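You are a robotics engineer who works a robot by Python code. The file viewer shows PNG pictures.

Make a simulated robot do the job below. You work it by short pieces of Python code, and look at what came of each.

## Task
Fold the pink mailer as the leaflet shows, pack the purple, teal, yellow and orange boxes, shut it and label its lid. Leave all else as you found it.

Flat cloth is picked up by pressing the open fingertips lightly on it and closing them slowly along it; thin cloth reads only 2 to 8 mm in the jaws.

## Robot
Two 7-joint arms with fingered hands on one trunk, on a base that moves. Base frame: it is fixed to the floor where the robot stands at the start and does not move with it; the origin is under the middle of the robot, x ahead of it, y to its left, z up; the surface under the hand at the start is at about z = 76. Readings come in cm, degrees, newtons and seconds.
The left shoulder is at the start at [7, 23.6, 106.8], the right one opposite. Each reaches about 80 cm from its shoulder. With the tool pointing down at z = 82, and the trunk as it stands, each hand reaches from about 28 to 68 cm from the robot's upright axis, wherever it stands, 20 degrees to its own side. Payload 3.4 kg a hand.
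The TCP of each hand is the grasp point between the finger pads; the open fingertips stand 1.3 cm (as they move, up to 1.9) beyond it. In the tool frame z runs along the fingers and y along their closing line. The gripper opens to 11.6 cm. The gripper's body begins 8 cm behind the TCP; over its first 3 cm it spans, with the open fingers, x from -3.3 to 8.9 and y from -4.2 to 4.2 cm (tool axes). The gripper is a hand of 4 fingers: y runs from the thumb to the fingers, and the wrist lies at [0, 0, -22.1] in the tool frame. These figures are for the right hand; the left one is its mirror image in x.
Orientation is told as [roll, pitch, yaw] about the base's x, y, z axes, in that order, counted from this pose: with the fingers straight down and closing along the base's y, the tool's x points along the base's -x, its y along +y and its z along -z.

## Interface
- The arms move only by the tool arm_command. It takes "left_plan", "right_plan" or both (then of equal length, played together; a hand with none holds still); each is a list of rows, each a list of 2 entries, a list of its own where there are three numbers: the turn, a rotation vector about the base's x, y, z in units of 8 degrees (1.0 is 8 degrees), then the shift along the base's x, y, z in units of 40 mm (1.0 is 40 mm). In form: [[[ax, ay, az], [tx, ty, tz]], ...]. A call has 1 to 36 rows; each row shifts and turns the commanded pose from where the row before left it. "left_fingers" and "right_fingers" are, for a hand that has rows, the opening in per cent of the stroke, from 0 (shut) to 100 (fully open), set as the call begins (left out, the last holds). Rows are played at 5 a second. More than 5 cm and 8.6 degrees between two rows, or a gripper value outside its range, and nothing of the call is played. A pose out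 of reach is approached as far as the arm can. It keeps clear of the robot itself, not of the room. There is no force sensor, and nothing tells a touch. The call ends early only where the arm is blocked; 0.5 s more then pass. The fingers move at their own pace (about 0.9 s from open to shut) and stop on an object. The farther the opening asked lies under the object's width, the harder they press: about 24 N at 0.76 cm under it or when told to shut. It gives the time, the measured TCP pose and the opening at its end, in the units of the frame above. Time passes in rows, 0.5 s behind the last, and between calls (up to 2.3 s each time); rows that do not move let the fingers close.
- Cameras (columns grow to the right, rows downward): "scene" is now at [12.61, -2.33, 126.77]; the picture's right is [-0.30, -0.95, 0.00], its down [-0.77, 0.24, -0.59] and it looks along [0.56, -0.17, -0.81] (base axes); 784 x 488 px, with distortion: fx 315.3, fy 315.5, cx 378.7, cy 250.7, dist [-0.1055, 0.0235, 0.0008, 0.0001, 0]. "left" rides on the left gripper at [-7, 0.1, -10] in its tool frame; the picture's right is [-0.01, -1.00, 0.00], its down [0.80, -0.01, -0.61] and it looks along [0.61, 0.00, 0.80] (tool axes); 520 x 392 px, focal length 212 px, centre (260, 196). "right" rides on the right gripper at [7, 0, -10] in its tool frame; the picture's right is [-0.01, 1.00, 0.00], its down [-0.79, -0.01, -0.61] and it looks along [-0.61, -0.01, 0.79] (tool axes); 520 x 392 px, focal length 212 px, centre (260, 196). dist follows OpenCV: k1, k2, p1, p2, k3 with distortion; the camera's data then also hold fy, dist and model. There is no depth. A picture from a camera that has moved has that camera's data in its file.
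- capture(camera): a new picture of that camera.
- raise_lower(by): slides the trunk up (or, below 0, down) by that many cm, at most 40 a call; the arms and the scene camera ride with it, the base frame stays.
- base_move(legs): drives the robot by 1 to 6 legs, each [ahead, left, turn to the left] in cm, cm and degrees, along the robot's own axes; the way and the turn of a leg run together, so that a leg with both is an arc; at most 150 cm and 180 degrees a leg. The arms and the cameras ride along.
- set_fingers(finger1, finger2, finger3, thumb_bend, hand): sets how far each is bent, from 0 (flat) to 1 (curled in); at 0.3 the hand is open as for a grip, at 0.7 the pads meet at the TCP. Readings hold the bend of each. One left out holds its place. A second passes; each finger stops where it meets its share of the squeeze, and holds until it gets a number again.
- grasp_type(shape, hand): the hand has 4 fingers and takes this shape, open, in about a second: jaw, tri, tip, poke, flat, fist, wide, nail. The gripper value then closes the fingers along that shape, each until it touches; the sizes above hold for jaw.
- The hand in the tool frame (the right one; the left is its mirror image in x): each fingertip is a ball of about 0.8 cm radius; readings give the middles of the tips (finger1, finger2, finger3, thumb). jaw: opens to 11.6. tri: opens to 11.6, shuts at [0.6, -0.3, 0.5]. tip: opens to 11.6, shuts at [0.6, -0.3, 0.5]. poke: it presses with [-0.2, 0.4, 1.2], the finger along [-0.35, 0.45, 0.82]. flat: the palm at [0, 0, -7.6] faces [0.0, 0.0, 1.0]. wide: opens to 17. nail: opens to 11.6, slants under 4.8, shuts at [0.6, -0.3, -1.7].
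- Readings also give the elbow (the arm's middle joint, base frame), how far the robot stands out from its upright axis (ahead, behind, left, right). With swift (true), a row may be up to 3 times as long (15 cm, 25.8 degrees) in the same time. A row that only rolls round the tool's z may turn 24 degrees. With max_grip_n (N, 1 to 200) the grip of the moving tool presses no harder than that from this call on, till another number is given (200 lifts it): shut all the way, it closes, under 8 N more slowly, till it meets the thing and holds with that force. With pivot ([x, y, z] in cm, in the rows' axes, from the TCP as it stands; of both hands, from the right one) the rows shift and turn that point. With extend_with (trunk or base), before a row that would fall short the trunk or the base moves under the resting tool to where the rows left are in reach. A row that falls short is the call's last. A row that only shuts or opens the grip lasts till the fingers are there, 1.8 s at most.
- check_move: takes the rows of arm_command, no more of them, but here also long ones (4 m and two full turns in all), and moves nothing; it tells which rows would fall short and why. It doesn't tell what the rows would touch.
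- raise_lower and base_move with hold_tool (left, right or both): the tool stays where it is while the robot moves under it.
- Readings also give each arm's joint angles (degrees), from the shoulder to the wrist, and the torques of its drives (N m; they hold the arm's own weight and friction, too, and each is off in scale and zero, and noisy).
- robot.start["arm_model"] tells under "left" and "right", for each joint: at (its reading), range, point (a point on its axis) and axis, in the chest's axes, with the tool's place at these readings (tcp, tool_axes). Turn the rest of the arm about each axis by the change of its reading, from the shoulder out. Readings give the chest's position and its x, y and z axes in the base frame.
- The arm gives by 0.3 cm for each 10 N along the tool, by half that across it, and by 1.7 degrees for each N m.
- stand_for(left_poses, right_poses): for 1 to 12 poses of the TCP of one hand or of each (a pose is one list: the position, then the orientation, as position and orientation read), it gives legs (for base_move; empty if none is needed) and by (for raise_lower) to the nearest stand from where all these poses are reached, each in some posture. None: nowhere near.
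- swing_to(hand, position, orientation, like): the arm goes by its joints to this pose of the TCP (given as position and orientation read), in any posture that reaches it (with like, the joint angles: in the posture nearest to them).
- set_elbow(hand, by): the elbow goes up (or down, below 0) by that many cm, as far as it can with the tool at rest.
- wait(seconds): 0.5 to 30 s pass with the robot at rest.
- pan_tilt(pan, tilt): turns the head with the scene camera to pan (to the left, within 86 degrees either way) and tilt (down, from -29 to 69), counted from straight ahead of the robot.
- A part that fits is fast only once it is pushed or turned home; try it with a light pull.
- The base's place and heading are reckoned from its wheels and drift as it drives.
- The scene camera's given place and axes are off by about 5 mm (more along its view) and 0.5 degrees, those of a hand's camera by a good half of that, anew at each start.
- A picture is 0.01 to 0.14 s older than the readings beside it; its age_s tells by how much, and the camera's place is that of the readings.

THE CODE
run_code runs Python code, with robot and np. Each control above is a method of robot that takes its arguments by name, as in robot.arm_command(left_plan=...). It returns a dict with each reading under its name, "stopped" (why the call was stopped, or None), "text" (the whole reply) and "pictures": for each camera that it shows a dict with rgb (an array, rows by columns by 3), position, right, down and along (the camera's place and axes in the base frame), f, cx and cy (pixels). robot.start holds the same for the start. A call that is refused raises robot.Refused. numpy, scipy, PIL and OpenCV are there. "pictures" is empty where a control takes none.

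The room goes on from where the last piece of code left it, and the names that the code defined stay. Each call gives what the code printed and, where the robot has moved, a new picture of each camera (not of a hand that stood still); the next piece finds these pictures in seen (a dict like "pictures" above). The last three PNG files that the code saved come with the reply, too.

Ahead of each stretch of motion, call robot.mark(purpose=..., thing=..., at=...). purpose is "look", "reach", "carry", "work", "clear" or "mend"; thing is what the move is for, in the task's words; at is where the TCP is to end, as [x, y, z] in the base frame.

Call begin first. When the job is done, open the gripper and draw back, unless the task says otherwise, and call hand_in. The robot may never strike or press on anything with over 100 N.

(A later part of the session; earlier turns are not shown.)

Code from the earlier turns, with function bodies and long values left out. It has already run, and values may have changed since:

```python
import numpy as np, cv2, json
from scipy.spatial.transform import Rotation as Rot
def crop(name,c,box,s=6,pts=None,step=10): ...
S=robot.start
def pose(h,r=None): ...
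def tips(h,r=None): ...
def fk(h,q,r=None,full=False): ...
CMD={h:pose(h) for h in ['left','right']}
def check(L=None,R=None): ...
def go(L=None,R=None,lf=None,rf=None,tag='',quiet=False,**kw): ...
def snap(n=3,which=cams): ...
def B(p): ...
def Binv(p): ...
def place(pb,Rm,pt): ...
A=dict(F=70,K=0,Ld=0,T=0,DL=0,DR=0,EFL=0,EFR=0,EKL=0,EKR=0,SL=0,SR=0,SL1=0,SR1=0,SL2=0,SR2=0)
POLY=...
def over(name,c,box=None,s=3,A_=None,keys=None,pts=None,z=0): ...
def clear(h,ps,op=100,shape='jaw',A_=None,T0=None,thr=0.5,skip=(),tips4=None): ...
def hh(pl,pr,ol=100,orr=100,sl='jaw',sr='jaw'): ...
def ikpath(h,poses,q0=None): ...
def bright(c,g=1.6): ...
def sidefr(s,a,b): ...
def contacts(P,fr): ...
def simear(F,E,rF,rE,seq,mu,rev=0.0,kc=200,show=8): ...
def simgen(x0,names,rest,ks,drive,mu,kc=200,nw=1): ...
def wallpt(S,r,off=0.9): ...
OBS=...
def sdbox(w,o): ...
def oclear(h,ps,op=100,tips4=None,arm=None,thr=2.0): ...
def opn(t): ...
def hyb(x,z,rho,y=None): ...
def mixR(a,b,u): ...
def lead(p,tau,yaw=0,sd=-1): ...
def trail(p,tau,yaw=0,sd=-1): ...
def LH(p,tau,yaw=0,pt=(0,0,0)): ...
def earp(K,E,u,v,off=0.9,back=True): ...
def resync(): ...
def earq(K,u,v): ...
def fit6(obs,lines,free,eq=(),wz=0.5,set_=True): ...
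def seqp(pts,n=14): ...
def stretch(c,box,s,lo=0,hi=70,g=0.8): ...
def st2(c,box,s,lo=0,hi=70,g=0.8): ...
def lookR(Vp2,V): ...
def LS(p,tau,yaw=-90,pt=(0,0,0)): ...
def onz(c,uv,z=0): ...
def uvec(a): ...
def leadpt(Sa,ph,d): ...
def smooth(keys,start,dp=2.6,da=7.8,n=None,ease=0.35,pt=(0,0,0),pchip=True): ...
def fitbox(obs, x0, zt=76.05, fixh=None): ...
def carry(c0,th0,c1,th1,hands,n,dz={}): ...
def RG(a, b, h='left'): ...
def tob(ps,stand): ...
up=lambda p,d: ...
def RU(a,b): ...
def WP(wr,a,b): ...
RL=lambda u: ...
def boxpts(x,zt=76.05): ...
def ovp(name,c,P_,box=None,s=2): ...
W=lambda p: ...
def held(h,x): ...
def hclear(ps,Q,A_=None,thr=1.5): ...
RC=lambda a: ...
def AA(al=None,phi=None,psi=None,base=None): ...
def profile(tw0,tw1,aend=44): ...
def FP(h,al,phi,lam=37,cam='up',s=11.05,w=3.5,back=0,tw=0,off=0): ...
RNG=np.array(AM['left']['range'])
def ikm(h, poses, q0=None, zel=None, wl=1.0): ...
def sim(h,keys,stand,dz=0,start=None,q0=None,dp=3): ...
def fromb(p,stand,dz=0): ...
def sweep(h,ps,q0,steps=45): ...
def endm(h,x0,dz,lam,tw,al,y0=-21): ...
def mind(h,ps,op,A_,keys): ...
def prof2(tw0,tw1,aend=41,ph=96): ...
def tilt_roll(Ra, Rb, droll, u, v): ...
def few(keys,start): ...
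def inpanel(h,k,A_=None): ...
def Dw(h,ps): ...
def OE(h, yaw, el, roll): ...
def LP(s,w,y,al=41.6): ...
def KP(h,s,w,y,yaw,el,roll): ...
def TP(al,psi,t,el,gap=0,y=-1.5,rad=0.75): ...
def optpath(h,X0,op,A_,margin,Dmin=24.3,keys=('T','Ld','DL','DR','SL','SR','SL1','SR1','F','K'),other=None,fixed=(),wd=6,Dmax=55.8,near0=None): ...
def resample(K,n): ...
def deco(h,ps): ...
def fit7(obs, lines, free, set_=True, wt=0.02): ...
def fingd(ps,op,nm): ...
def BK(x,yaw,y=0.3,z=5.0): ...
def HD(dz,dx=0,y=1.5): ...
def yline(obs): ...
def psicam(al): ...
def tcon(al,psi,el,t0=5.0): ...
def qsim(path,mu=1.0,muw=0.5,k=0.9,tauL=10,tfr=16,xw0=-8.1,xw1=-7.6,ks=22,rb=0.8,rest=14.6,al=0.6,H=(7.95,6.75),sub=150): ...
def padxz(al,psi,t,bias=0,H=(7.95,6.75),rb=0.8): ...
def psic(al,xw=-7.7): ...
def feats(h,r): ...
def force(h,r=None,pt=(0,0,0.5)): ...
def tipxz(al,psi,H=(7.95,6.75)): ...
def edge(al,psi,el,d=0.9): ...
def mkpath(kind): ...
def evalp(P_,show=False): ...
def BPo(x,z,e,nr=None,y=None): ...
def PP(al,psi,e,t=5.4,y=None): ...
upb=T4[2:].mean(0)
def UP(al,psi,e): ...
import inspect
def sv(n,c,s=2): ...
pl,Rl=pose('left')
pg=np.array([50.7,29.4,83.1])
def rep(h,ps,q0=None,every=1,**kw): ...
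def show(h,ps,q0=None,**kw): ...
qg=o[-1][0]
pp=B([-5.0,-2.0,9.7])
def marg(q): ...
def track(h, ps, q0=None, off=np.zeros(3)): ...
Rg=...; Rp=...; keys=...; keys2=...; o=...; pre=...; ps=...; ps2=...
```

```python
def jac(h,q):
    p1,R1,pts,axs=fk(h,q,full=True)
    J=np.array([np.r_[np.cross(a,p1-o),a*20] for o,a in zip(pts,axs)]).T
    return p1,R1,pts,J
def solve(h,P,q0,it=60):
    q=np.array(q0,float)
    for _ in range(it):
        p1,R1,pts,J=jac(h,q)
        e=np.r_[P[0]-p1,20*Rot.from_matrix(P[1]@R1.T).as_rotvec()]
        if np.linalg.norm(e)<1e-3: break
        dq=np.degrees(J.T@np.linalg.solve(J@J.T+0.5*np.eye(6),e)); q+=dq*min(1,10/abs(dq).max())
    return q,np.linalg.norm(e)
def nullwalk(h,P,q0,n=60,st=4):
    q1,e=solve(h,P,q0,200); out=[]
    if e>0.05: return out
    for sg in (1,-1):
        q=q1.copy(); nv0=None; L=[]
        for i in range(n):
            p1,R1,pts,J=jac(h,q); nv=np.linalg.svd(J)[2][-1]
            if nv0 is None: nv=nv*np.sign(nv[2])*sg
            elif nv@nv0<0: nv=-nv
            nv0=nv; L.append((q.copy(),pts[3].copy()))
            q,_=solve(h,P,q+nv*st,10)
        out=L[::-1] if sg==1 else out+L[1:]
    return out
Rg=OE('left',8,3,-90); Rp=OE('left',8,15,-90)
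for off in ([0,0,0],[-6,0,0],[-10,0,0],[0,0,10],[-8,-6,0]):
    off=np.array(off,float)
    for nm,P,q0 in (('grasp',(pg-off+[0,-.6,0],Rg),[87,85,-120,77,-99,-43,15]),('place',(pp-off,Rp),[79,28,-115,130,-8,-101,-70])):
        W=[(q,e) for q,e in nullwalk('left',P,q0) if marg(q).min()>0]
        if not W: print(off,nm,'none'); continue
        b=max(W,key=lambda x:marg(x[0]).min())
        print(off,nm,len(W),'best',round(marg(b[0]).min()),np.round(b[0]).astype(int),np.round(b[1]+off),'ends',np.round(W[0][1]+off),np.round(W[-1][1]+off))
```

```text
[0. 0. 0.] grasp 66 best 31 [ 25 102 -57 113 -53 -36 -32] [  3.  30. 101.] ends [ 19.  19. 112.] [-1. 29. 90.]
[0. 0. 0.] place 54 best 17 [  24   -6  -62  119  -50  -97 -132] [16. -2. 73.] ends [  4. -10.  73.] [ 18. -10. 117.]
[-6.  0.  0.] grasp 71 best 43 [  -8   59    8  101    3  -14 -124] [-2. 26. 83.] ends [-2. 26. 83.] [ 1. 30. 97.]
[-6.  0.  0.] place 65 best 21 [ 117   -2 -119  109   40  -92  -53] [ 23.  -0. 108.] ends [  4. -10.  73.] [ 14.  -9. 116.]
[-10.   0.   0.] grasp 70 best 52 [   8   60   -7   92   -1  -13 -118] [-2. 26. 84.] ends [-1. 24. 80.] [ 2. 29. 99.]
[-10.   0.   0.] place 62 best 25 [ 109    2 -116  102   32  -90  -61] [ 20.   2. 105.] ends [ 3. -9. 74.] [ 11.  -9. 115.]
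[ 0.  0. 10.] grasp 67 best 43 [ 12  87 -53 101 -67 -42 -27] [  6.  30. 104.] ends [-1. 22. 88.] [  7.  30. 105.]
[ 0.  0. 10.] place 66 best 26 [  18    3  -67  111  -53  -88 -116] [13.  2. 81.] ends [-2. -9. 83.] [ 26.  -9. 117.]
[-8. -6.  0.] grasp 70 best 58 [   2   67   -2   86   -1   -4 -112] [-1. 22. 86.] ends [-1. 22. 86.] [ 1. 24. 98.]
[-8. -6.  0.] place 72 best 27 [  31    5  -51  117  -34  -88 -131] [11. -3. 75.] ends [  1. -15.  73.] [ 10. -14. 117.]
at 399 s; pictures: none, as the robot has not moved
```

```python
pr,Rr=pose('right')
tp4=(tips('right')-pr)@Rr
print(np.round(tp4,2), np.round(Binv(CMD['right'][0]),2), np.round(Binv(pr),2))
low=np.array([0,2.68,0.57])
def RP(x,z,e,y=1.2,pt=low): return place([x,y,z],OE('right',0,e,90),pt) 
t=RP(-10.5,5.8,43); print(t)
l0=Binv(CMD['right'][0]+CMD['right'][1]@low); print(l0)
def asP(t,R_): return t if isinstance(t,tuple) else (t,R_)
keys=[RP(-10.8,5.7,44),RP(-10.4,9.0,50),RP(-9.0,13.0,57)]
up1=smooth(keys,CMD['right'],dp=1.9,da=6,pt=low)
for p,R_ in up1: print(np.round(Binv(p+R_@low),2),np.round(Binv(p+R_@upb),2))
print(clear('right',up1,tips4=tp4,thr=1.0))
o=show('right',up1)
print(check(R=up1))
print([round(float(hh(pose('left'),P,72,10)[0] if isinstance(hh(pose('left'),P,72,10),tuple) else hh(pose('left'),P,72,10)),1) for P in up1])
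```

```text
[[ 1.91  2.69  0.54]
 [-1.88  2.67  0.58]
 [-1.91 -0.36  0.12]
 [ 1.78 -0.26  0.23]] [-8.15  1.2   7.69] [-8.23  1.09  7.92]
(array([ 39.27655223, -20.01852892,  84.38876699]), array([[-2.29898171e-02, -6.81818107e-01,  7.31160404e-01],
       [-9.99735699e-01,  1.56790176e-02, -1.68136878e-02],
       [ 7.28281468e-17, -7.31353702e-01, -6.81998360e-01]]))
[-9.55608694  1.18959946  5.34068685]
[-10.8    1.2    5.68] [-8.77  1.2   8.23]
[-10.62   1.2    7.53] [-8.44  1.2   9.96]
[-10.19   1.2    9.95] [-7.83  1.2  12.2 ]
[-9.51  1.2  11.88] [-7.03  1.2  13.99]
[-9.   1.2 13. ] [-6.45  1.2  15.03]
Traceback (most recent call last):
  File "code270", line 12, in <module>
    print(clear('right',up1,tips4=tp4,thr=1.0))
          ~~~~~^^^^^^^^^^^^^^^^^^^^^^^^^^^^^^^
  File "code37", line 9, in clear
    P_,Rr,N=handsph(h,op,shape,tips4); w=ps[0]+P_@ps[1].T; q=Binv(w); out=[]
                                                  ^^^^^^^
AttributeError: 'tuple' object has no attribute 'T'
at 399 s; pictures: none, as the robot has not moved
```

```python
for P in up1: print(clear('right',P,10,tips4=tp4,thr=1.0))
o=show('right',up1)
print(check(R=up1))
print([hh(pose('left'),P,72,10) for P in up1])
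```

```text
F/f3tip_0.9 F/thtip_0.8

Ld/f3tip_0.9 Ld/thtip_0.9 T/f3tip_0.9 T/thtip_0.8


[ 39.  -20.   84.2] [ 128   11 -110  126 -108   78  120] elb [ 25.9 -46.7 113.5] wr [ 23.1 -19.7  99.6] 0.0
[ 39.3 -20.   86. ] [ 129   13 -108  123 -103   77  113] elb [ 25.5 -47.9 113.8] wr [ 24.3 -19.7 102.3] 0.0
[ 39.9 -20.   88.3] [ 130   16 -105  119  -95   78  105] elb [ 25.2 -49.  114. ] wr [ 26.2 -19.7 105.7] 0.0
[ 40.7 -20.1  90.1] [ 130   17 -103  114  -90   78   98] elb [ 25.  -49.6 114. ] wr [ 28.  -19.8 108.3] 0.0
[ 41.3 -20.1  91.2] [ 130   17 -102  111  -87   79   94] elb [ 25.  -49.7 114. ] wr [ 29.2 -19.8 109.7] 0.0
every row is in reach
right fingertips at the last pose, as now bent (base frame): [[39.3, -21.9, 89.2], [39.4, -18.1, 89.2], [41.6, -18.2, 91.3], [41.6, -21.9, 91.2]]
None
['block-f3prox 10.4', 'block-f3prox 9.4', 'block-f3prox 7.8', 'block-f3prox 6.4', 'block-f3prox 5.7']
at 399 s; pictures: scene
```

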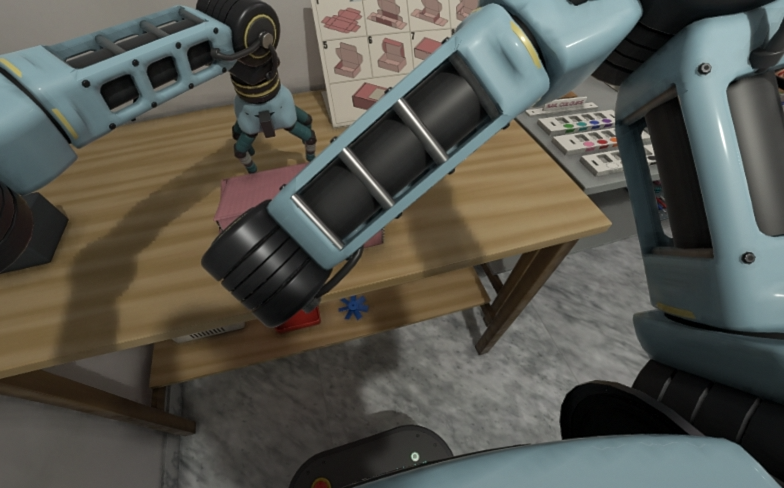

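```python
keys=[RP(-10.9,5.6,44),RP(-10.6,9.0,50),RP(-9.0,13.0,57)]
up1=smooth(keys,CMD['right'],dp=1.9,da=6,pt=low)
robot.mark(purpose='reach',thing='lid of the mailer',at=[round(float(v),1) for v in up1[-1][0]])
go(R=up1,tag='over fold')
print(force('right'),force('left'))
V=snap(3)
Vb=bright(V['right'],1.5)
over('t_r.png',Vb,s=2,keys=['Ld','T','F'])
```

```text
left p [ 57.78 -20.23  84.85] ori [-0.1, -16.0, -0.7] err [-0.   -0.19  0.98] [-0.1  0.  -0. ] open 8.2 elb [30.0, 1.72, 105.39] q [108.7, 3.2, -104.5, 56.5, -79.4, 79.3, -39.2]
right p [ 41.22 -20.09  91.23] ori [-33.0, 0.0, 88.6] err [-0.08 -0.02  0.05] [ 0.  -0.  -0.1] open 1.75 elb [25.38, -49.96, 114.05] q [129.7, 17.4, -101.1, 111.8, -87.4, 80.2, 95.1]
[-0.  -0.1  0.9] [ -3.1   0.8 -20.5]
at 400 s; pictures: scene, right, t_r.png
```

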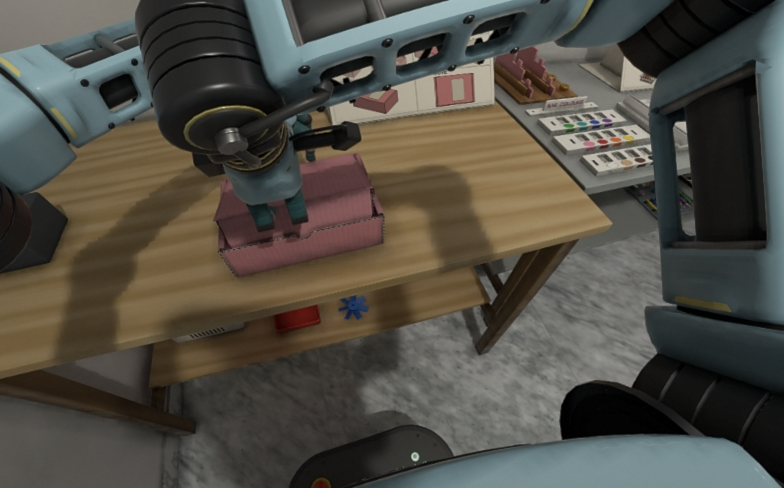

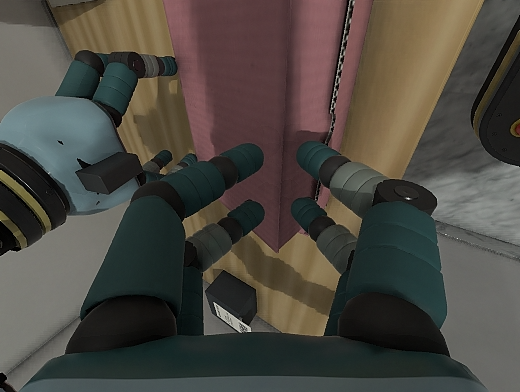

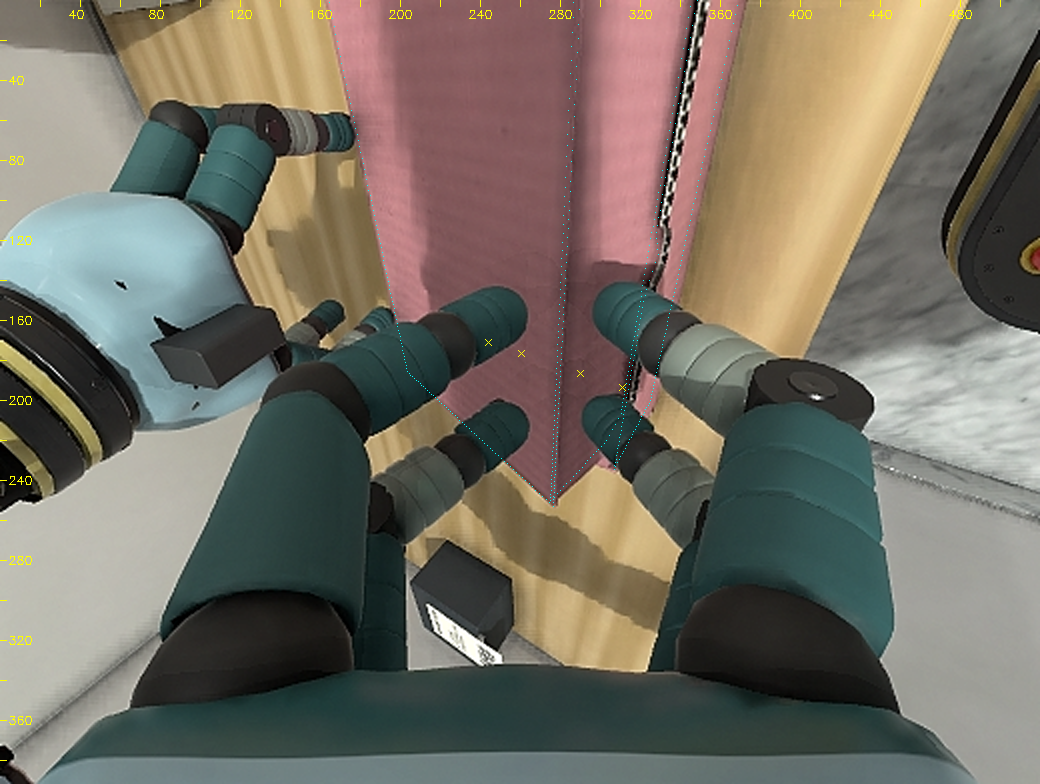

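```python
A.update(AA(17.3,None,96))
lw=np.array([0,0.8,0.5])
def LPz(al,d=13.3,off=0.9,e=78,y=0.5):
    a=np.radians(al); return RP(7.67-d*np.cos(a)+off*np.sin(a),6.76+d*np.sin(a)+off*np.cos(a),e,y,lw)
keys=[LPz(26,13.9,e=68,y=0.9),LPz(18,e=76),LPz(10),LPz(4),LPz(-0.6)]
prs=smooth(keys,CMD['right'],dp=1.1,da=6,pt=lw)
for P in prs:
    b=Binv(P[0]+P[1]@lw); al=min(17.3,np.degrees(np.arctan2(b[2]-6.76,7.67-b[0]))-3.87)
    print(np.round(b,2),round(al,1),clear('right',P,0,A_=AA(al,None,90+al*0.4),thr=0.7))
o=show('right',prs)
# left: pre-grasp posture
Rg=OE('left',8,3,-90); pg=np.array([50.6,28.9,83.1])
pre=(pg-7*Rg[:,2]+[0,-1.5,1.0],OE('left',8,6,-90))
W=[(q,e) for q,e in nullwalk('left',pre,[87,85,-120,77,-99,-43,15]) if marg(q).min()>0]
for q,e in W[::5]: print(np.round(q).astype(int),np.round(e,1),round(marg(q).min()))
```

```text
[-6.47  1.17 14.06] 17.3 
[-5.2   1.09 13.96] 17.3 
[-4.46  0.94 13.73] 17.3 
[-4.51  0.68 12.94] 17.3 
[-4.73  0.5  11.58] 17.3 Ld/f1mid_0.4 Ld/f1tip_0.0 Ld/f2mid_0.4 Ld/f2tip_0.0
[-5.14  0.5  10.41] 12.0 Ld/f1mid_0.5 Ld/f1tip_-0.0 Ld/f2mid_0.5 Ld/f2tip_-0.0 Ld/f3tip_0.7 Ld/thtip_0.7
[-5.44  0.5   9.2 ] 6.7 Ld/f1mid_0.5 Ld/f1tip_-0.0 Ld/f2mid_0.5 Ld/f2tip_-0.0 Ld/f3tip_0.5 Ld/thtip_0.5
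[-5.59  0.5   8.16] 2.2 Ld/f1mid_0.6 Ld/f1tip_-0.0 Ld/f2mid_0.6 Ld/f2tip_-0.0 Ld/f3tip_0.4 Ld/thtip_0.4
[-5.64  0.5   7.52] -0.6 Ld/f1mid_0.6 Ld/f1tip_-0.0 Ld/f2mid_0.6 Ld/f2tip_-0.0 Ld/f3tip_0.3 Ld/thtip_0.3
[ 42.3 -20.1  91.1] [ 128   17 -102  108  -86   80   91] elb [ 25.6 -49.7 113.3] wr [ 31.  -19.9 110.2] 0.0
[ 43.6 -20.2  91. ] [ 126   17 -102  103  -84   80   86] elb [ 26.1 -49.5 112.6] wr [ 33.4 -20.  110.7] 0.0
[ 44.4 -20.4  90.7] [ 124   16 -101   98  -80   81   81] elb [ 26.6 -49.3 111.9] wr [ 35.8 -20.2 111.1] 0.0
[ 44.5 -20.7  89.9] [ 122   16 -101   94  -77   83   77] elb [ 27.2 -49.1 111.1] wr [ 37.7 -20.5 111. ] 0.0
[ 44.3 -20.8  88.5] [ 120   16 -101   92  -75   84   75] elb [ 27.7 -49.  110.2] wr [ 39.1 -20.7 110. ] 0.0
[ 43.9 -20.8  87.3] [ 119   16 -102   92  -74   83   76] elb [ 28.  -49.1 109.7] wr [ 39.2 -20.7 109. ] 0.0
[ 43.6 -20.8  86.1] [ 118   16 -102   94  -75   82   77] elb [ 28.2 -49.2 109.3] wr [ 39.  -20.7 107.8] 0.0
[ 43.4 -20.8  85.1] [ 117   16 -103   95  -76   81   78] elb [ 28.3 -49.2 108.9] wr [ 38.8 -20.7 106.7] 0.0
[ 43.4 -20.8  84.4] [ 117   16 -104   96  -77   80   78] elb [ 28.4 -49.3 108.7] wr [ 38.8 -20.7 106.1] 0.0
[-23 145 -42 130 -47 -72   2] [ 13.9  20.  115.9] 2
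[-12 136 -44 130 -50 -63  -6] [  9.2  23.3 114.5] 11
[  1 128 -50 130 -53 -54 -14] [  5.   25.7 112.2] 14
[ 15 122 -58 130 -53 -47 -21] [  1.7  27.3 109.5] 14
[ 30 118 -67 130 -53 -41 -28] [ -0.8  28.1 106.8] 14
[ 44 116 -78 130 -52 -36 -34] [ -2.8  28.5 104.3] 14
[ 59 115 -89 130 -50 -32 -41] [ -4.3  28.7 101.8] 14
[ 73 116 -99 130 -47 -27 -48] [-5.6 28.6 99.3] 14
[  86  117 -109  130  -42  -24  -57] [-6.7 28.3 96.8] 14
[  98  119 -117  130  -34  -20  -69] [-7.5 27.8 94.3] 14
[ 107  122 -123  130  -24  -18  -82] [-8.1 27.1 92. ] 14
[ 114  125 -127  130  -14  -16  -96] [-8.4 26.4 89.9] 14
[ 120  128 -130  130   -2  -16 -111] [-8.6 25.7 88.1] 14
[ 125  131 -133  130   10  -16 -126] [-8.7 24.8 86.2] 14
[ 130  134 -135  130   22  -17 -140] [-8.6 23.8 84.3] 12
[ 136  138 -137  130   33  -20 -155] [-8.3 22.4 82. ] 9
[ 142  143 -138  130   42  -24 -170] [-7.6 20.5 79.3] 2
at 400 s; pictures: none, as the robot has not moved
```

```python
pre=(np.array([46.0,25.5,86.0]),OE('left',9,9,-90))
W=[(q,e) for q,e in nullwalk('left',pre,[87,85,-120,77,-99,-43,15]) if marg(q).min()>0]
for q,e in W[::6]: print(np.round(q).astype(int),np.round(e,1),round(marg(q).min()))
q0=np.array(S['left_joint angles'])
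pl,Rl=CMD['left']
keys=[(pl+[0,0.1,2.0],Rl),(pl+[0,3,5.5],OE('left',2,70,-3)),(np.array([57.,-7,92]),OE('left',6,60,-12)),(np.array([56.,3,92.5]),OE('left',9,48,-24))]
lv=smooth(keys,(pl,Rl),n=9)
o=show('left',lv); qa=o[-1][0]
for qt in (W[len(W)//3][0],W[len(W)//2][0]):
    print('to',np.round(qt))
    for s in np.linspace(0,1,9):
        q=qa+(qt-qa)*s; p1,R1,pts,_=fk('left',q,full=True)
        print(np.round(p1,1),'z',np.round(R1[:,2],2),'cam',np.round(p1+R1@[-8.9,0,-10],1),'elb',np.round(pts[3]))
```

```text
[-18 146 -37 130 -41 -61  -1] [ 12.2  19.4 117.3] 1
[ -5 134 -40 130 -42 -51 -14] [  7.1  23.7 114.6] 13
[  9 124 -46 130 -41 -43 -26] [  3.1  26.5 111. ] 14
[ 25 118 -56 130 -38 -37 -38] [  0.3  28.1 107.4] 14
[ 42 114 -68 130 -34 -33 -48] [ -1.6  28.8 104.3] 14
[ 58 112 -81 130 -28 -29 -58] [ -2.9  29.1 101.5] 14
[ 74 112 -94 130 -22 -27 -69] [-3.9 29.2 99. ] 14
[  90  113 -106  130  -15  -25  -80] [-4.7 29.  96.4] 14
[ 104  115 -116  130   -6  -24  -94] [-5.3 28.6 93.7] 14
[ 116  118 -125  130    4  -24 -109] [-5.7 27.9 90.7] 14
[ 128  123 -132  130   14  -25 -125] [-5.8 26.7 87.5] 14
[ 138  129 -138  130   25  -28 -142] [-5.5 25.1 83.9] 9
[ 148  137 -141  130   34  -33 -159] [-4.6 22.5 79.8] 6
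[ 57.8 -20.   85.7] [ 109    2 -104   54  -79   80  -41] elb [ 29.8   1.2 105.4] wr [ 51.7 -19.9 107. ] 0.0
[ 57.8 -18.4  88.3] [ 112    6 -104   58  -79   81  -38] elb [ 29.3   2.9 106.9] wr [ 50.9 -18.4 109.4] 0.0
[ 57.7 -15.6  90. ] [ 115   12 -105   67  -81   79  -31] elb [ 28.5   6.2 108.2] wr [ 49.5 -15.8 110.6] 0.0
[ 57.5 -12.3  91.1] [ 118   20 -106   75  -84   77  -26] elb [ 27.4   9.5 109.1] wr [ 48.1 -12.8 111.2] 0.0
[57.2 -8.7 91.8] [ 121   27 -107   83  -87   76  -21] elb [ 26.   12.9 109.5] wr [ 46.7  -9.4 111.3] 0.0
[56.8 -5.2 92.1] [ 123   34 -109   91  -91   73  -15] elb [ 24.3  16.  109.5] wr [ 45.2  -6.3 110.9] 0.0
[56.5 -1.8 92.4] [ 125   41 -111   97  -96   71   -9] elb [ 22.4  18.9 109. ] wr [ 43.5  -3.1 110.2] 0.0
[56.2  1.2 92.5] [ 126   47 -113  103 -101   70   -4] elb [ 20.7  21.1 108.4] wr [ 42.1  -0.5 109.5] 0.0
[56.   3.  92.5] [ 127   51 -114  105 -104   69   -2] elb [ 19.6  22.4 107.8] wr [ 41.3   1.  109. ] 0.0
to [ 44. 113. -70. 130. -33. -32. -50.]
[56.   3.  92.5] z [ 0.66  0.09 -0.74] cam [ 54.9   6.5 105.4] elb [ 20.  22. 108.]
[54.1 -0.7 87.3] z [ 0.58 -0.23 -0.78] cam [54.9  6.4 98.7] elb [ 19.  25. 104.]
[52.4 -2.8 85.2] z [ 0.54 -0.48 -0.69] cam [53.9  7.1 94.1] elb [ 17.  27. 100.]
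[51.4 -2.6 85. ] z [ 0.58 -0.62 -0.53] cam [52.4  9.3 91. ] elb [14. 28. 98.]
[51.1  0.1 85.5] z [ 0.67 -0.64 -0.37] cam [50.5 13.  89. ] elb [10. 30. 97.]
[51.1  5.1 86. ] z [ 0.8  -0.55 -0.24] cam [47.9 18.  87.6] elb [ 6. 30. 97.]
[50.4 11.5 86. ] z [ 0.91 -0.37 -0.17] cam [44.4 23.5 86.7] elb [ 3. 30. 98.]
[48.8 18.6 85.9] z [ 0.98 -0.13 -0.15] cam [40.  28.7 86.7] elb [ -0.  30. 100.]
[46.  25.5 86. ] z [ 0.98  0.13 -0.16] cam [35.  33.  87.6] elb [ -2.  29. 104.]
to [ 79. 112. -98. 130. -20. -26. -73.]
[56.   3.  92.5] z [ 0.66  0.09 -0.74] cam [ 54.9   6.5 105.4] elb [ 20.  22. 108.]
[53.9  0.1 88.2] z [ 0.58 -0.2  -0.79] cam [54.8  6.6 99.9] elb [ 18.  25. 105.]
[52.1 -2.  86.6] z [ 0.54 -0.45 -0.71] cam [53.9  7.  96.2] elb [ 16.  27. 102.]
[51.  -2.5 86.9] z [ 0.56 -0.62 -0.55] cam [52.6  8.7 94.1] elb [ 13.  28. 100.]
[50.8 -0.7 88. ] z [ 0.64 -0.67 -0.37] cam [51.  11.8 92.8] elb [10. 29. 98.]
[51.   3.5 89. ] z [ 0.77 -0.6  -0.21] cam [48.8 16.4 91.7] elb [ 7. 30. 97.]
[50.9  9.7 89.1] z [ 0.9  -0.42 -0.12] cam [45.7 22.  90.4] elb [ 3. 30. 97.]
[49.4 17.4 88. ] z [ 0.98 -0.16 -0.1 ] cam [41.1 27.8 88.9] elb [-1. 30. 97.]
[46.  25.5 86. ] z [ 0.98  0.13 -0.16] cam [35.  33.  87.6] elb [-4. 29. 98.]
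at 400 s; pictures: none, as the robot has not moved
```

```python
pg=np.array([50.6,28.9,83.1])
pre=(np.array([46.3,27.8,83.6]),OE('left',8,4,-90))
keys=[(pl+[0,0.2,3.0],OE('left',-2,73,-3)),(np.array([57.5,-11,91]),OE('left',-14,60,-22)),(np.array([56.,0,92]),OE('left',-24,38,-50)),(np.array([52.5,11,90]),OE('left',-20,13,-74)),(np.array([48,21,86.5]),OE('left',-6,5,-87)),pre]
lv=smooth(keys,(pl,Rl),dp=4,da=7.8)
print(len(lv))
o=ikpath('left',lv)
for P,x in zip(lv,o): print(np.round(P[0],1),np.round(x[0]).astype(int),np.round(x[1],1))
o=show('left',lv)
```

```text
18
[ 57.8 -19.9  86.1] [ 109    3 -104   55  -79   80  -40] [ 29.7   1.6 105.6]
[ 57.8 -19.   88.1] [ 112    7 -103   59  -79   79  -38] [ 29.4   3.4 106.7]
[ 57.7 -15.   90. ] [ 115   19 -103   73  -82   74  -33] [ 28.1   9.  107.9]
[ 57.5 -10.8  91. ] [ 117   31 -104   86  -86   68  -28] [ 26.   14.5 107.9]
[57.2 -7.7 91.4] [ 118   40 -105   95  -90   62  -22] [ 23.8  18.5 107. ]
[56.9 -4.9 91.8] [ 118   49 -105  101  -93   56  -18] [ 21.4  21.9 105.7]
[56.4 -2.2 91.9] [ 117   58 -105  106  -96   51  -16] [ 18.8  24.6 104.1]
[55.9  0.4 92. ] [ 116   66 -105  111  -98   45  -13] [ 16.1  26.7 102.4]
[55.3  2.8 91.8] [ 114   73 -105  114 -100   38  -11] [ 13.3  28.2 100.7]
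[54.7  5.  91.4] [ 112   80 -106  117 -103   30   -8] [10.6 29.3 99.1]
[53.9  7.3 90.9] [ 109   86 -107  120 -107   23   -2] [ 7.9 29.9 97.8]
[52.9  9.8 90.3] [ 107   92 -109  121 -116   15    7] [ 5.3 30.2 96.7]
[51.8 12.7 89.5] [ 109   98 -114  123 -132    9   24] [ 2.6 30.2 95.6]
[50.1 16.2 88.3] [ 118  106 -125  124 -147    7   38] [-0.6 29.6 93.1]
[48.4 19.9 86.9] [ 125  115 -133  125 -152    7   41] [-3.4 28.4 90. ]
[47.3 23.4 85.5] [ 131  123 -137  124 -156   10   41] [-5.2 26.7 86.8]
[46.6 26.1 84.4] [ 136  129 -140  124 -159   13   40] [-5.9 25.2 84.4]
[46.3 27.8 83.6] [ 139  132 -142  123 -162   15   40] [-6.  24.2 82.8]
[ 57.8 -19.9  86.1] [ 109    3 -104   55  -79   80  -40] elb [ 29.7   1.6 105.6] wr [ 51.5 -19.7 107.3] 0.0
[ 57.8 -19.   88.1] [ 112    7 -103   59  -79   79  -38] elb [ 29.4   3.4 106.7] wr [ 50.7 -18.2 109.1] 0.0
[ 57.7 -15.   90. ] [ 115   19 -103   73  -82   74  -33] elb [ 28.1   9.  107.9] wr [ 48.9 -13.2 110.3] 0.0
[ 57.5 -10.8  91. ] [ 117   31 -104   86  -86   68  -28] elb [ 26.   14.5 107.9] wr [ 46.7  -7.8 110.1] 0.0
[57.2 -7.7 91.4] [ 118   40 -105   95  -90   62  -22] elb [ 23.8  18.5 107. ] wr [ 44.8  -3.5 109.3] 0.0
[56.9 -4.9 91.8] [ 118   49 -105  101  -93   56  -18] elb [ 21.4  21.9 105.7] wr [ 43.1   0.6 108.2] 0.0
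[56.4 -2.2 91.9] [ 117   58 -105  106  -96   51  -16] elb [ 18.8  24.6 104.1] wr [ 41.5   4.4 106.9] 0.0
[55.9  0.4 92. ] [ 116   66 -105  111  -98   45  -13] elb [ 16.1  26.7 102.4] wr [ 40.    8.  105.4] 0.0
[55.3  2.8 91.8] [ 114   73 -105  114 -100   38  -11] elb [ 13.3  28.2 100.7] wr [ 38.4  11.1 103.4] 0.0
[54.7  5.  91.4] [ 112   80 -106  117 -103   30   -8] elb [10.6 29.3 99.1] wr [ 36.7  13.7 101. ] 0.0
[53.9  7.3 90.9] [ 109   86 -107  120 -107   23   -2] elb [ 7.9 29.9 97.8] wr [35.  16.  98.5] 0.0
[52.9  9.8 90.3] [ 107   92 -109  121 -116   15    7] elb [ 5.3 30.2 96.7] wr [33.2 18.  96. ] 0.0
[51.8 12.7 89.5] [ 109   98 -114  123 -132    9   24] elb [ 2.6 30.2 95.6] wr [31.2 20.  93.7] 0.0
[50.1 16.2 88.3] [ 118  106 -125  124 -147    7   38] elb [-0.6 29.6 93.1] wr [28.8 21.9 91.2] 0.0
[48.4 19.9 86.9] [ 126  115 -133  125 -149    7   38] elb [-3.4 28.3 89.8] wr [26.6 23.5 89. ] 0.0
[47.3 23.4 85.5] [ 133  124 -138  124 -150   11   34] elb [-5.1 26.4 86.2] wr [25.3 24.4 87.3] 0.0
[46.6 26.1 84.4] [ 139  131 -142  124 -150   14   29] elb [-5.8 24.5 83.1] wr [24.6 24.9 86. ] 0.0
[46.3 27.8 83.6] [ 143  135 -143  123 -151   16   26] elb [-5.8 23.1 81.2] wr [24.4 25.2 85.1] 0.0
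at 400 s; pictures: none, as the robot has not moved
```

```python
o=ikpath('left',lv)
pre=(np.array([46.3,26.8,84.8]),OE('left',8,6,-90))
W=[(q,e) for q,e in nullwalk('left',pre,[87,85,-120,77,-99,-43,15]) if marg(q).min()>0]
for i0 in (8,):
  qa=o[i0][0]
  for qt in (W[len(W)//3][0],W[len(W)//2][0]):
    print('from',np.round(qa),'to',np.round(qt))
    for s in np.linspace(0,1,9):
        q=qa+(qt-qa)*s; p1,R1,pts,_=fk('left',q,full=True)
        print(np.round(p1,1),'z',np.round(R1[:,2],2),'cam',np.round(p1+R1@[-8.9,0,-10],1),'elb',np.round(pts[3]),oclear('left',(p1,R1),72,thr=3))
print([hh(a,b,72,0) for a,b in zip(lv[:9],prs)])
for a in lv[:9]: print(clear('left',a,72,thr=1.0),'|',end='')
```

```text
from [ 114.   73. -105.  114. -100.   38.  -11.] to [ 45. 111. -75. 126. -46. -33. -39.]
[55.3  2.8 91.8] z [ 0.77 -0.38 -0.52] cam [ 53.2  12.1 101.2] elb [ 13.  28. 101.] 
[54.3  2.5 89.9] z [ 0.75 -0.48 -0.45] cam [52.5 13.4 97.5] elb [12. 29. 99.] 
[53.4  3.4 88.8] z [ 0.76 -0.53 -0.36] cam [51.4 15.3 94.5] elb [10. 30. 97.] 
[52.7  5.4 88. ] z [ 0.81 -0.53 -0.27] cam [49.8 17.9 91.9] elb [ 7. 30. 97.] 
[52.1  8.6 87.3] z [ 0.86 -0.47 -0.2 ] cam [47.8 21.  89.8] elb [ 5. 30. 97.] 
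[51.3 12.5 86.6] z [ 0.92 -0.36 -0.14] cam [45.3 24.4 88. ] elb [ 3. 30. 97.] 
[50.1 17.1 85.9] z [ 0.97 -0.22 -0.11] cam [42.3 28.  86.7] elb [ 1. 30. 99.] 
[48.4 22.  85.3] z [ 0.99 -0.06 -0.1 ] cam [39.  31.4 86. ] elb [ -0.  30. 101.] orange/f1prox 1.1
[46.3 26.8 84.8] z [ 0.99  0.12 -0.1 ] cam [35.4 34.5 85.8] elb [ -1.  29. 103.] orange/f2prox 0.7
from [ 114.   73. -105.  114. -100.   38.  -11.] to [  85.  111. -106.  126.  -37.  -25.  -59.]
[55.3  2.8 91.8] z [ 0.77 -0.38 -0.52] cam [ 53.2  12.1 101.2] elb [ 13.  28. 101.] 
[54.2  2.8 90.5] z [ 0.75 -0.47 -0.46] cam [52.4 13.4 98.5] elb [11. 29. 99.] 
[53.2  3.6 89.9] z [ 0.76 -0.53 -0.38] cam [51.4 15.1 96.3] elb [10. 30. 98.] 
[52.6  5.3 89.6] z [ 0.79 -0.54 -0.28] cam [50.  17.4 94.5] elb [ 7. 30. 97.] 
[52.1  8.  89.3] z [ 0.85 -0.49 -0.19] cam [48.3 20.3 92.7] elb [ 5. 30. 97.] 
[51.5 11.6 88.9] z [ 0.91 -0.4  -0.13] cam [46.  23.7 91. ] elb [ 3. 30. 96.] 
[50.5 16.2 88. ] z [ 0.96 -0.26 -0.09] cam [43.2 27.3 89.3] elb [ 1. 30. 96.] 
[48.9 21.3 86.6] z [ 0.99 -0.08 -0.08] cam [39.7 31.  87.5] elb [-2. 30. 96.] label/f1tip 2.3 orange/f1prox 2.5
[46.3 26.8 84.8] z [ 0.99  0.12 -0.1 ] cam [35.4 34.5 85.8] elb [-4. 29. 97.] orange/f2prox 0.7
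['block-f3prox 4.7', 'block-f3prox 3.2', 'block-f3prox 3.6', 'wrist-wrist 5.2', 'f3prox-f3prox 7.8', 'f3prox-f3prox 10.2', 'f3prox-palm 12.7', 'f3prox-block 15.0', 'f3prox-block 16.9']
 | | | | | | | | |
at 400 s; pictures: none, as the robot has not moved
```

```python
OBS.pop('orange'); OBS.pop('purple')
Rr0=CMD['right']
prs2=[(Rr0[0]+(prs[0][0]-Rr0[0])*0.35,Rr0[1])]+prs
Lrows=lv[:10]
print(check(L=Lrows,R=prs2))
robot.mark(purpose='work',thing='lid of the mailer (press shut)',at=[round(float(v),1) for v in prs2[-1][0]])
go(L=Lrows,R=prs2,rf=0,tag='shut',max_grip_n=200)
print(force('right'),[np.round(Binv(p),2) for p in tips('right')])
V=snap(3)
A.update(AA(0,None,90))
over('t_r.png',bright(V['right'],1.5),s=2,keys=['Ld','T','F'])
crop('t_s.png',V['scene'],(190,130,410,290),s=5)
```

```text
every row is in reach
left fingertips at the last pose, as now bent (base frame): [[55.5, 9.1, 88.0], [53.3, 6.4, 86.4], [54.7, 0.5, 94.4], [56.7, 3.2, 95.9]]
right fingertips at the last pose, as now bent (base frame): [[40.7, -22.7, 83.4], [40.8, -18.9, 83.4], [43.8, -18.9, 84.4], [43.9, -22.7, 84.3]]
None
left p [54.66  5.05 91.41] ori [-61.5, -25.1, 51.2] err [-0.01  0.03 -0.04] [-0.1  0.1  0.1] open 8.17 elb [10.42, 29.41, 98.76] q [108.2, 81.2, -101.9, 118.4, -103.8, 31.4, -7.0]
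right p [ 43.29 -20.8   84.48] ori [-12.0, 0.1, 88.5] err [-0.1   0.01  0.06] [-0.1  0.  -0.2] open 0.0 elb [28.78, -49.42, 109.12] q [117.5, 16.6, -103.6, 96.9, -76.3, 79.9, 79.0]
[ 0.  -0.6 -1.7] [array([-5.63, -1.36,  7.69]), array([-5.54,  2.43,  7.66]), array([-4.6 ,  2.4 ,  7.92]), array([-4.65, -1.31,  7.94])]
at 403 s; pictures: scene, right, left, t_r.png, t_s.png
```

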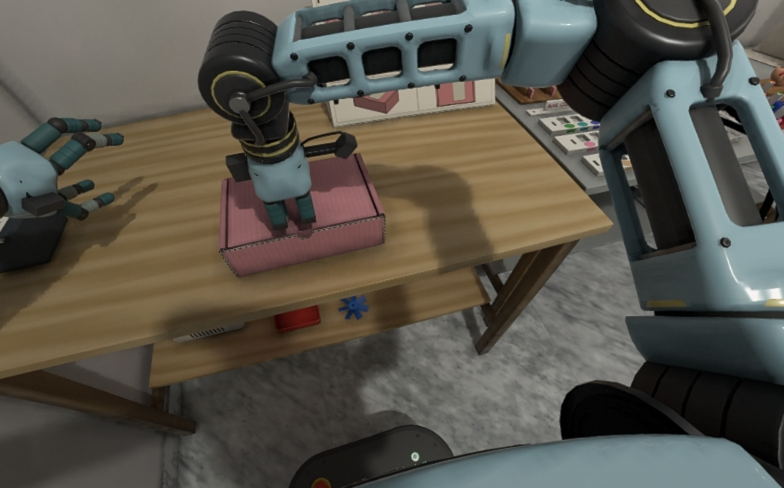

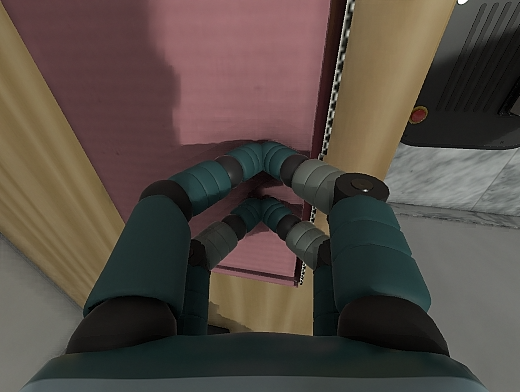

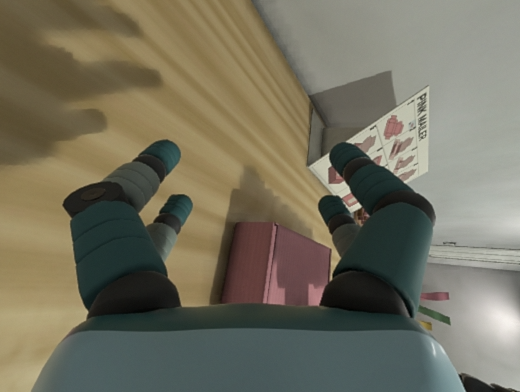

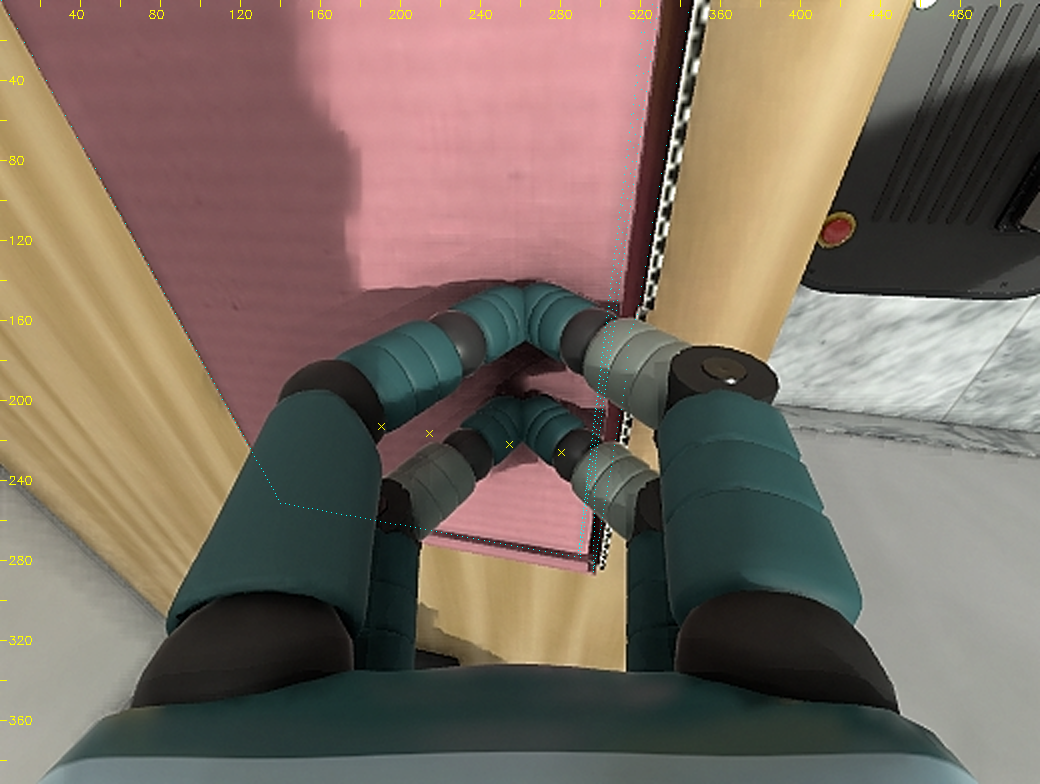

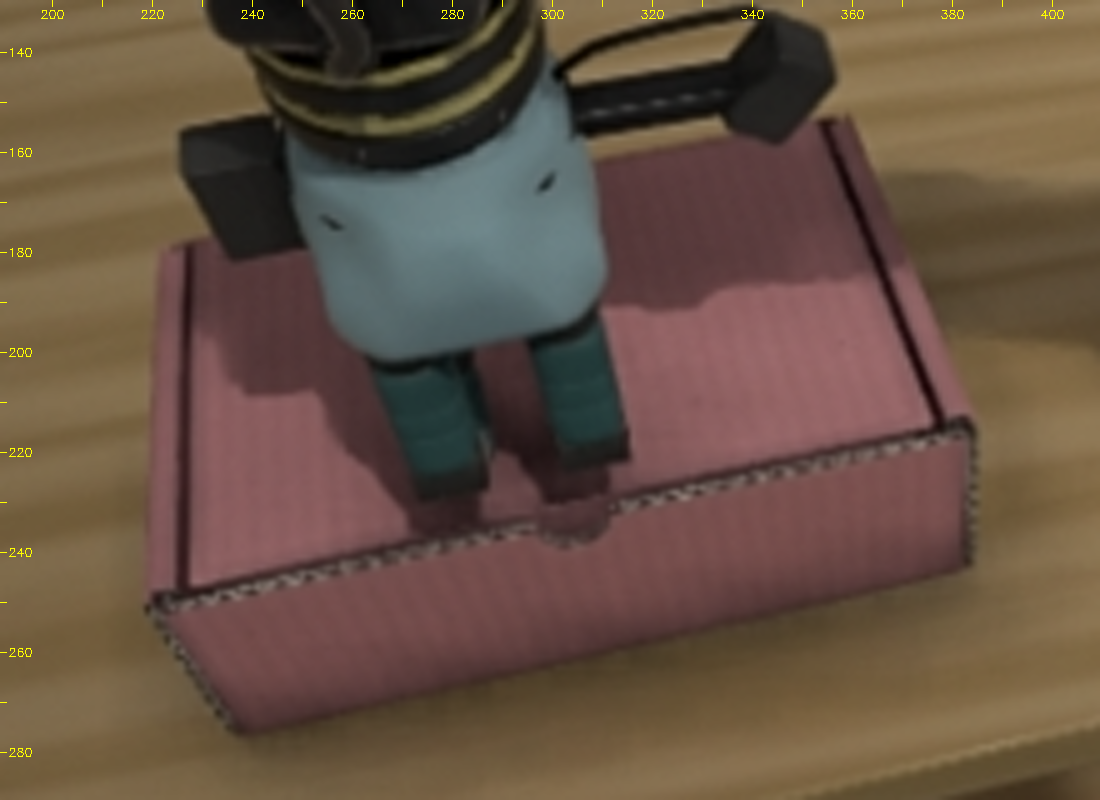

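```python
crop('a.png',bright(V['left'],1.3),(210,205,345,315),s=8)
over('b.png',bright(V['left'],1.3),box=(210,205,345,315),s=8,keys=['Ld','SL1','SR1','K','SL'])
print(POLY['DL'],POLY['SL'],POLY['SL1'],POLY['SL2'],POLY['F'])
```

```text
[(14.7, 10.8), (15.0, 12.1), (16.2, 13.6), (18.2, 15.2), (21, 16.8), (26.7, 16.8), (28.7, 10.9)] [(-7.8, 11.78), (-7.8, 18.75), (7.8, 18.75), (7.8, 11.78)] [(-7.4, 18.75), (-7.4, 19.35), (7.4, 19.35), (7.4, 18.75)] [(-7.4, 19.35), (-7.15, 26.1), (-5.4, 26.1), (-5.4, 26.35), (-2.7, 26.35), (-2.7, 26.1), (2.7, 26.1), (2.7, 26.35), (5.4, 26.35), (5.4, 26.1), (7.15, 26.1), (7.4, 19.35)] [(-7.65, -11.55), (-14.5, -11.55), (-14.5, -1.1), (-13.5, 0), (-14.5, 1.1), (-14.5, 11.55), (-7.65, 11.55)]
at 403 s; pictures: a.png, b.png
```

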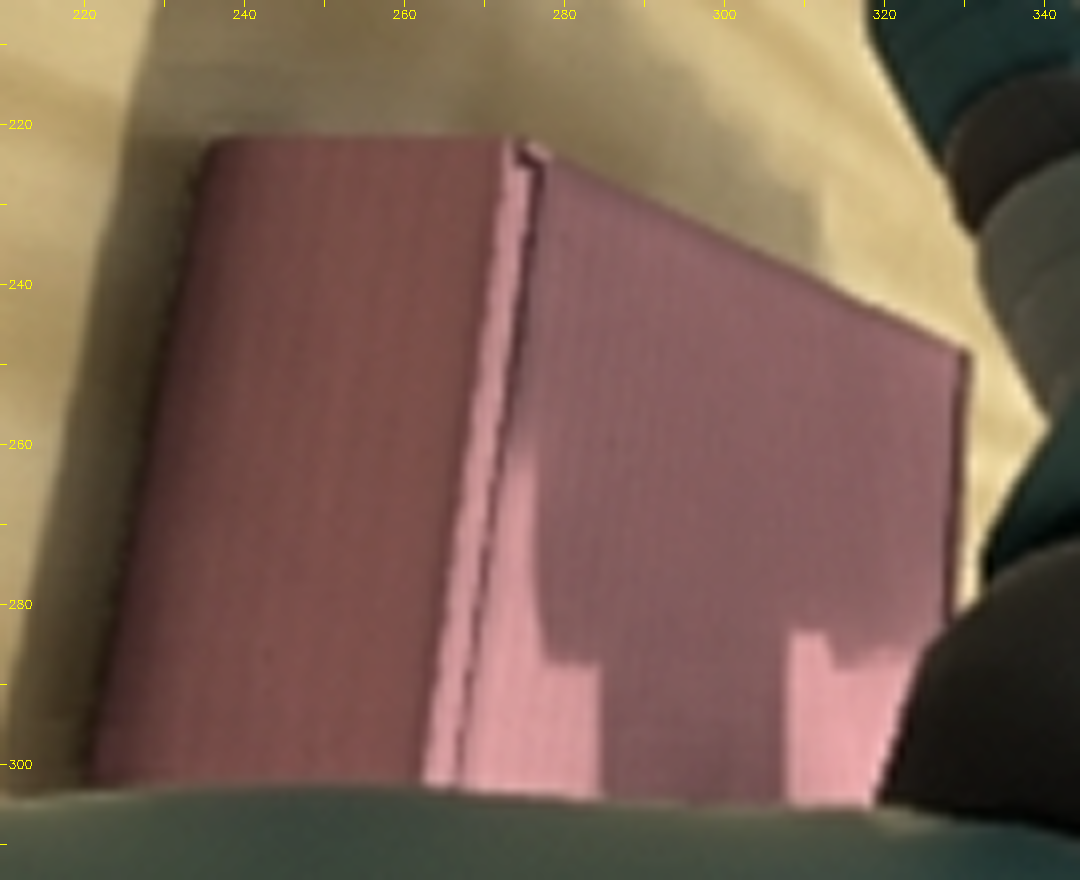

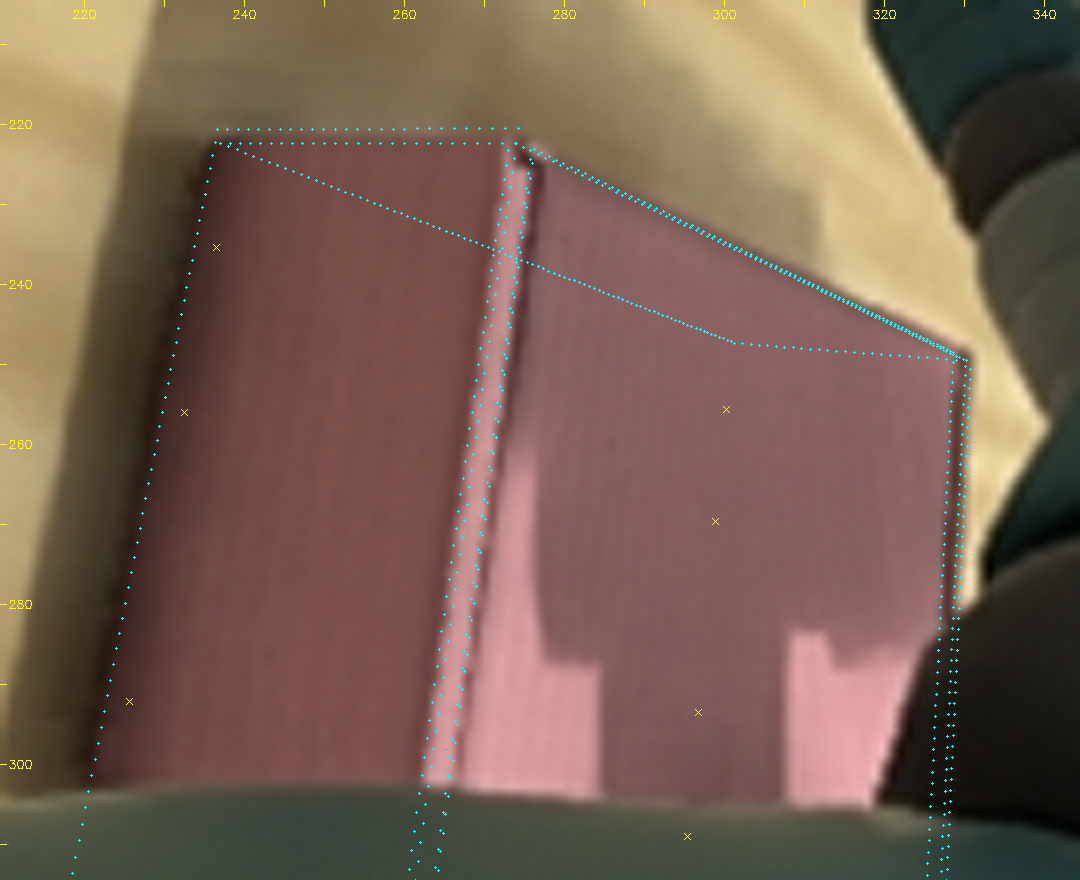

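```python
rows=[LPz(-1.8),LPz(-3.0)]
robot.mark(purpose='work',thing='lid of the mailer (press home)',at=[round(float(v),1) for v in rows[-1][0]])
go(R=rows,tag='home')
print(force('right'),[np.round(Binv(p),2) for p in tips('right')])
V=snap(3)
crop('t_s.png',V['scene'],(190,130,410,290),s=5)
crop('a.png',bright(V['left'],1.3),(210,205,345,315),s=8)
```

```text
Traceback (most recent call last):
  File "code279", line 3, in <module>
    go(R=rows,tag='home')
    ~~^^^^^^^^^^^^^^^^^^^
  File "code9", line 36, in go
    k=mk(L,R)
  File "code9", line 32, in mk
    if Rr: Rr=list(Rr)+[Rr[-1]]*(n-len(Rr)); kw['right_plan']=rows('right',Rr)
                                                              ~~~~^^^^^^^^^^^^
TypeError: 'list' object is not callable
at 403 s; pictures: none, as the robot has not moved
```

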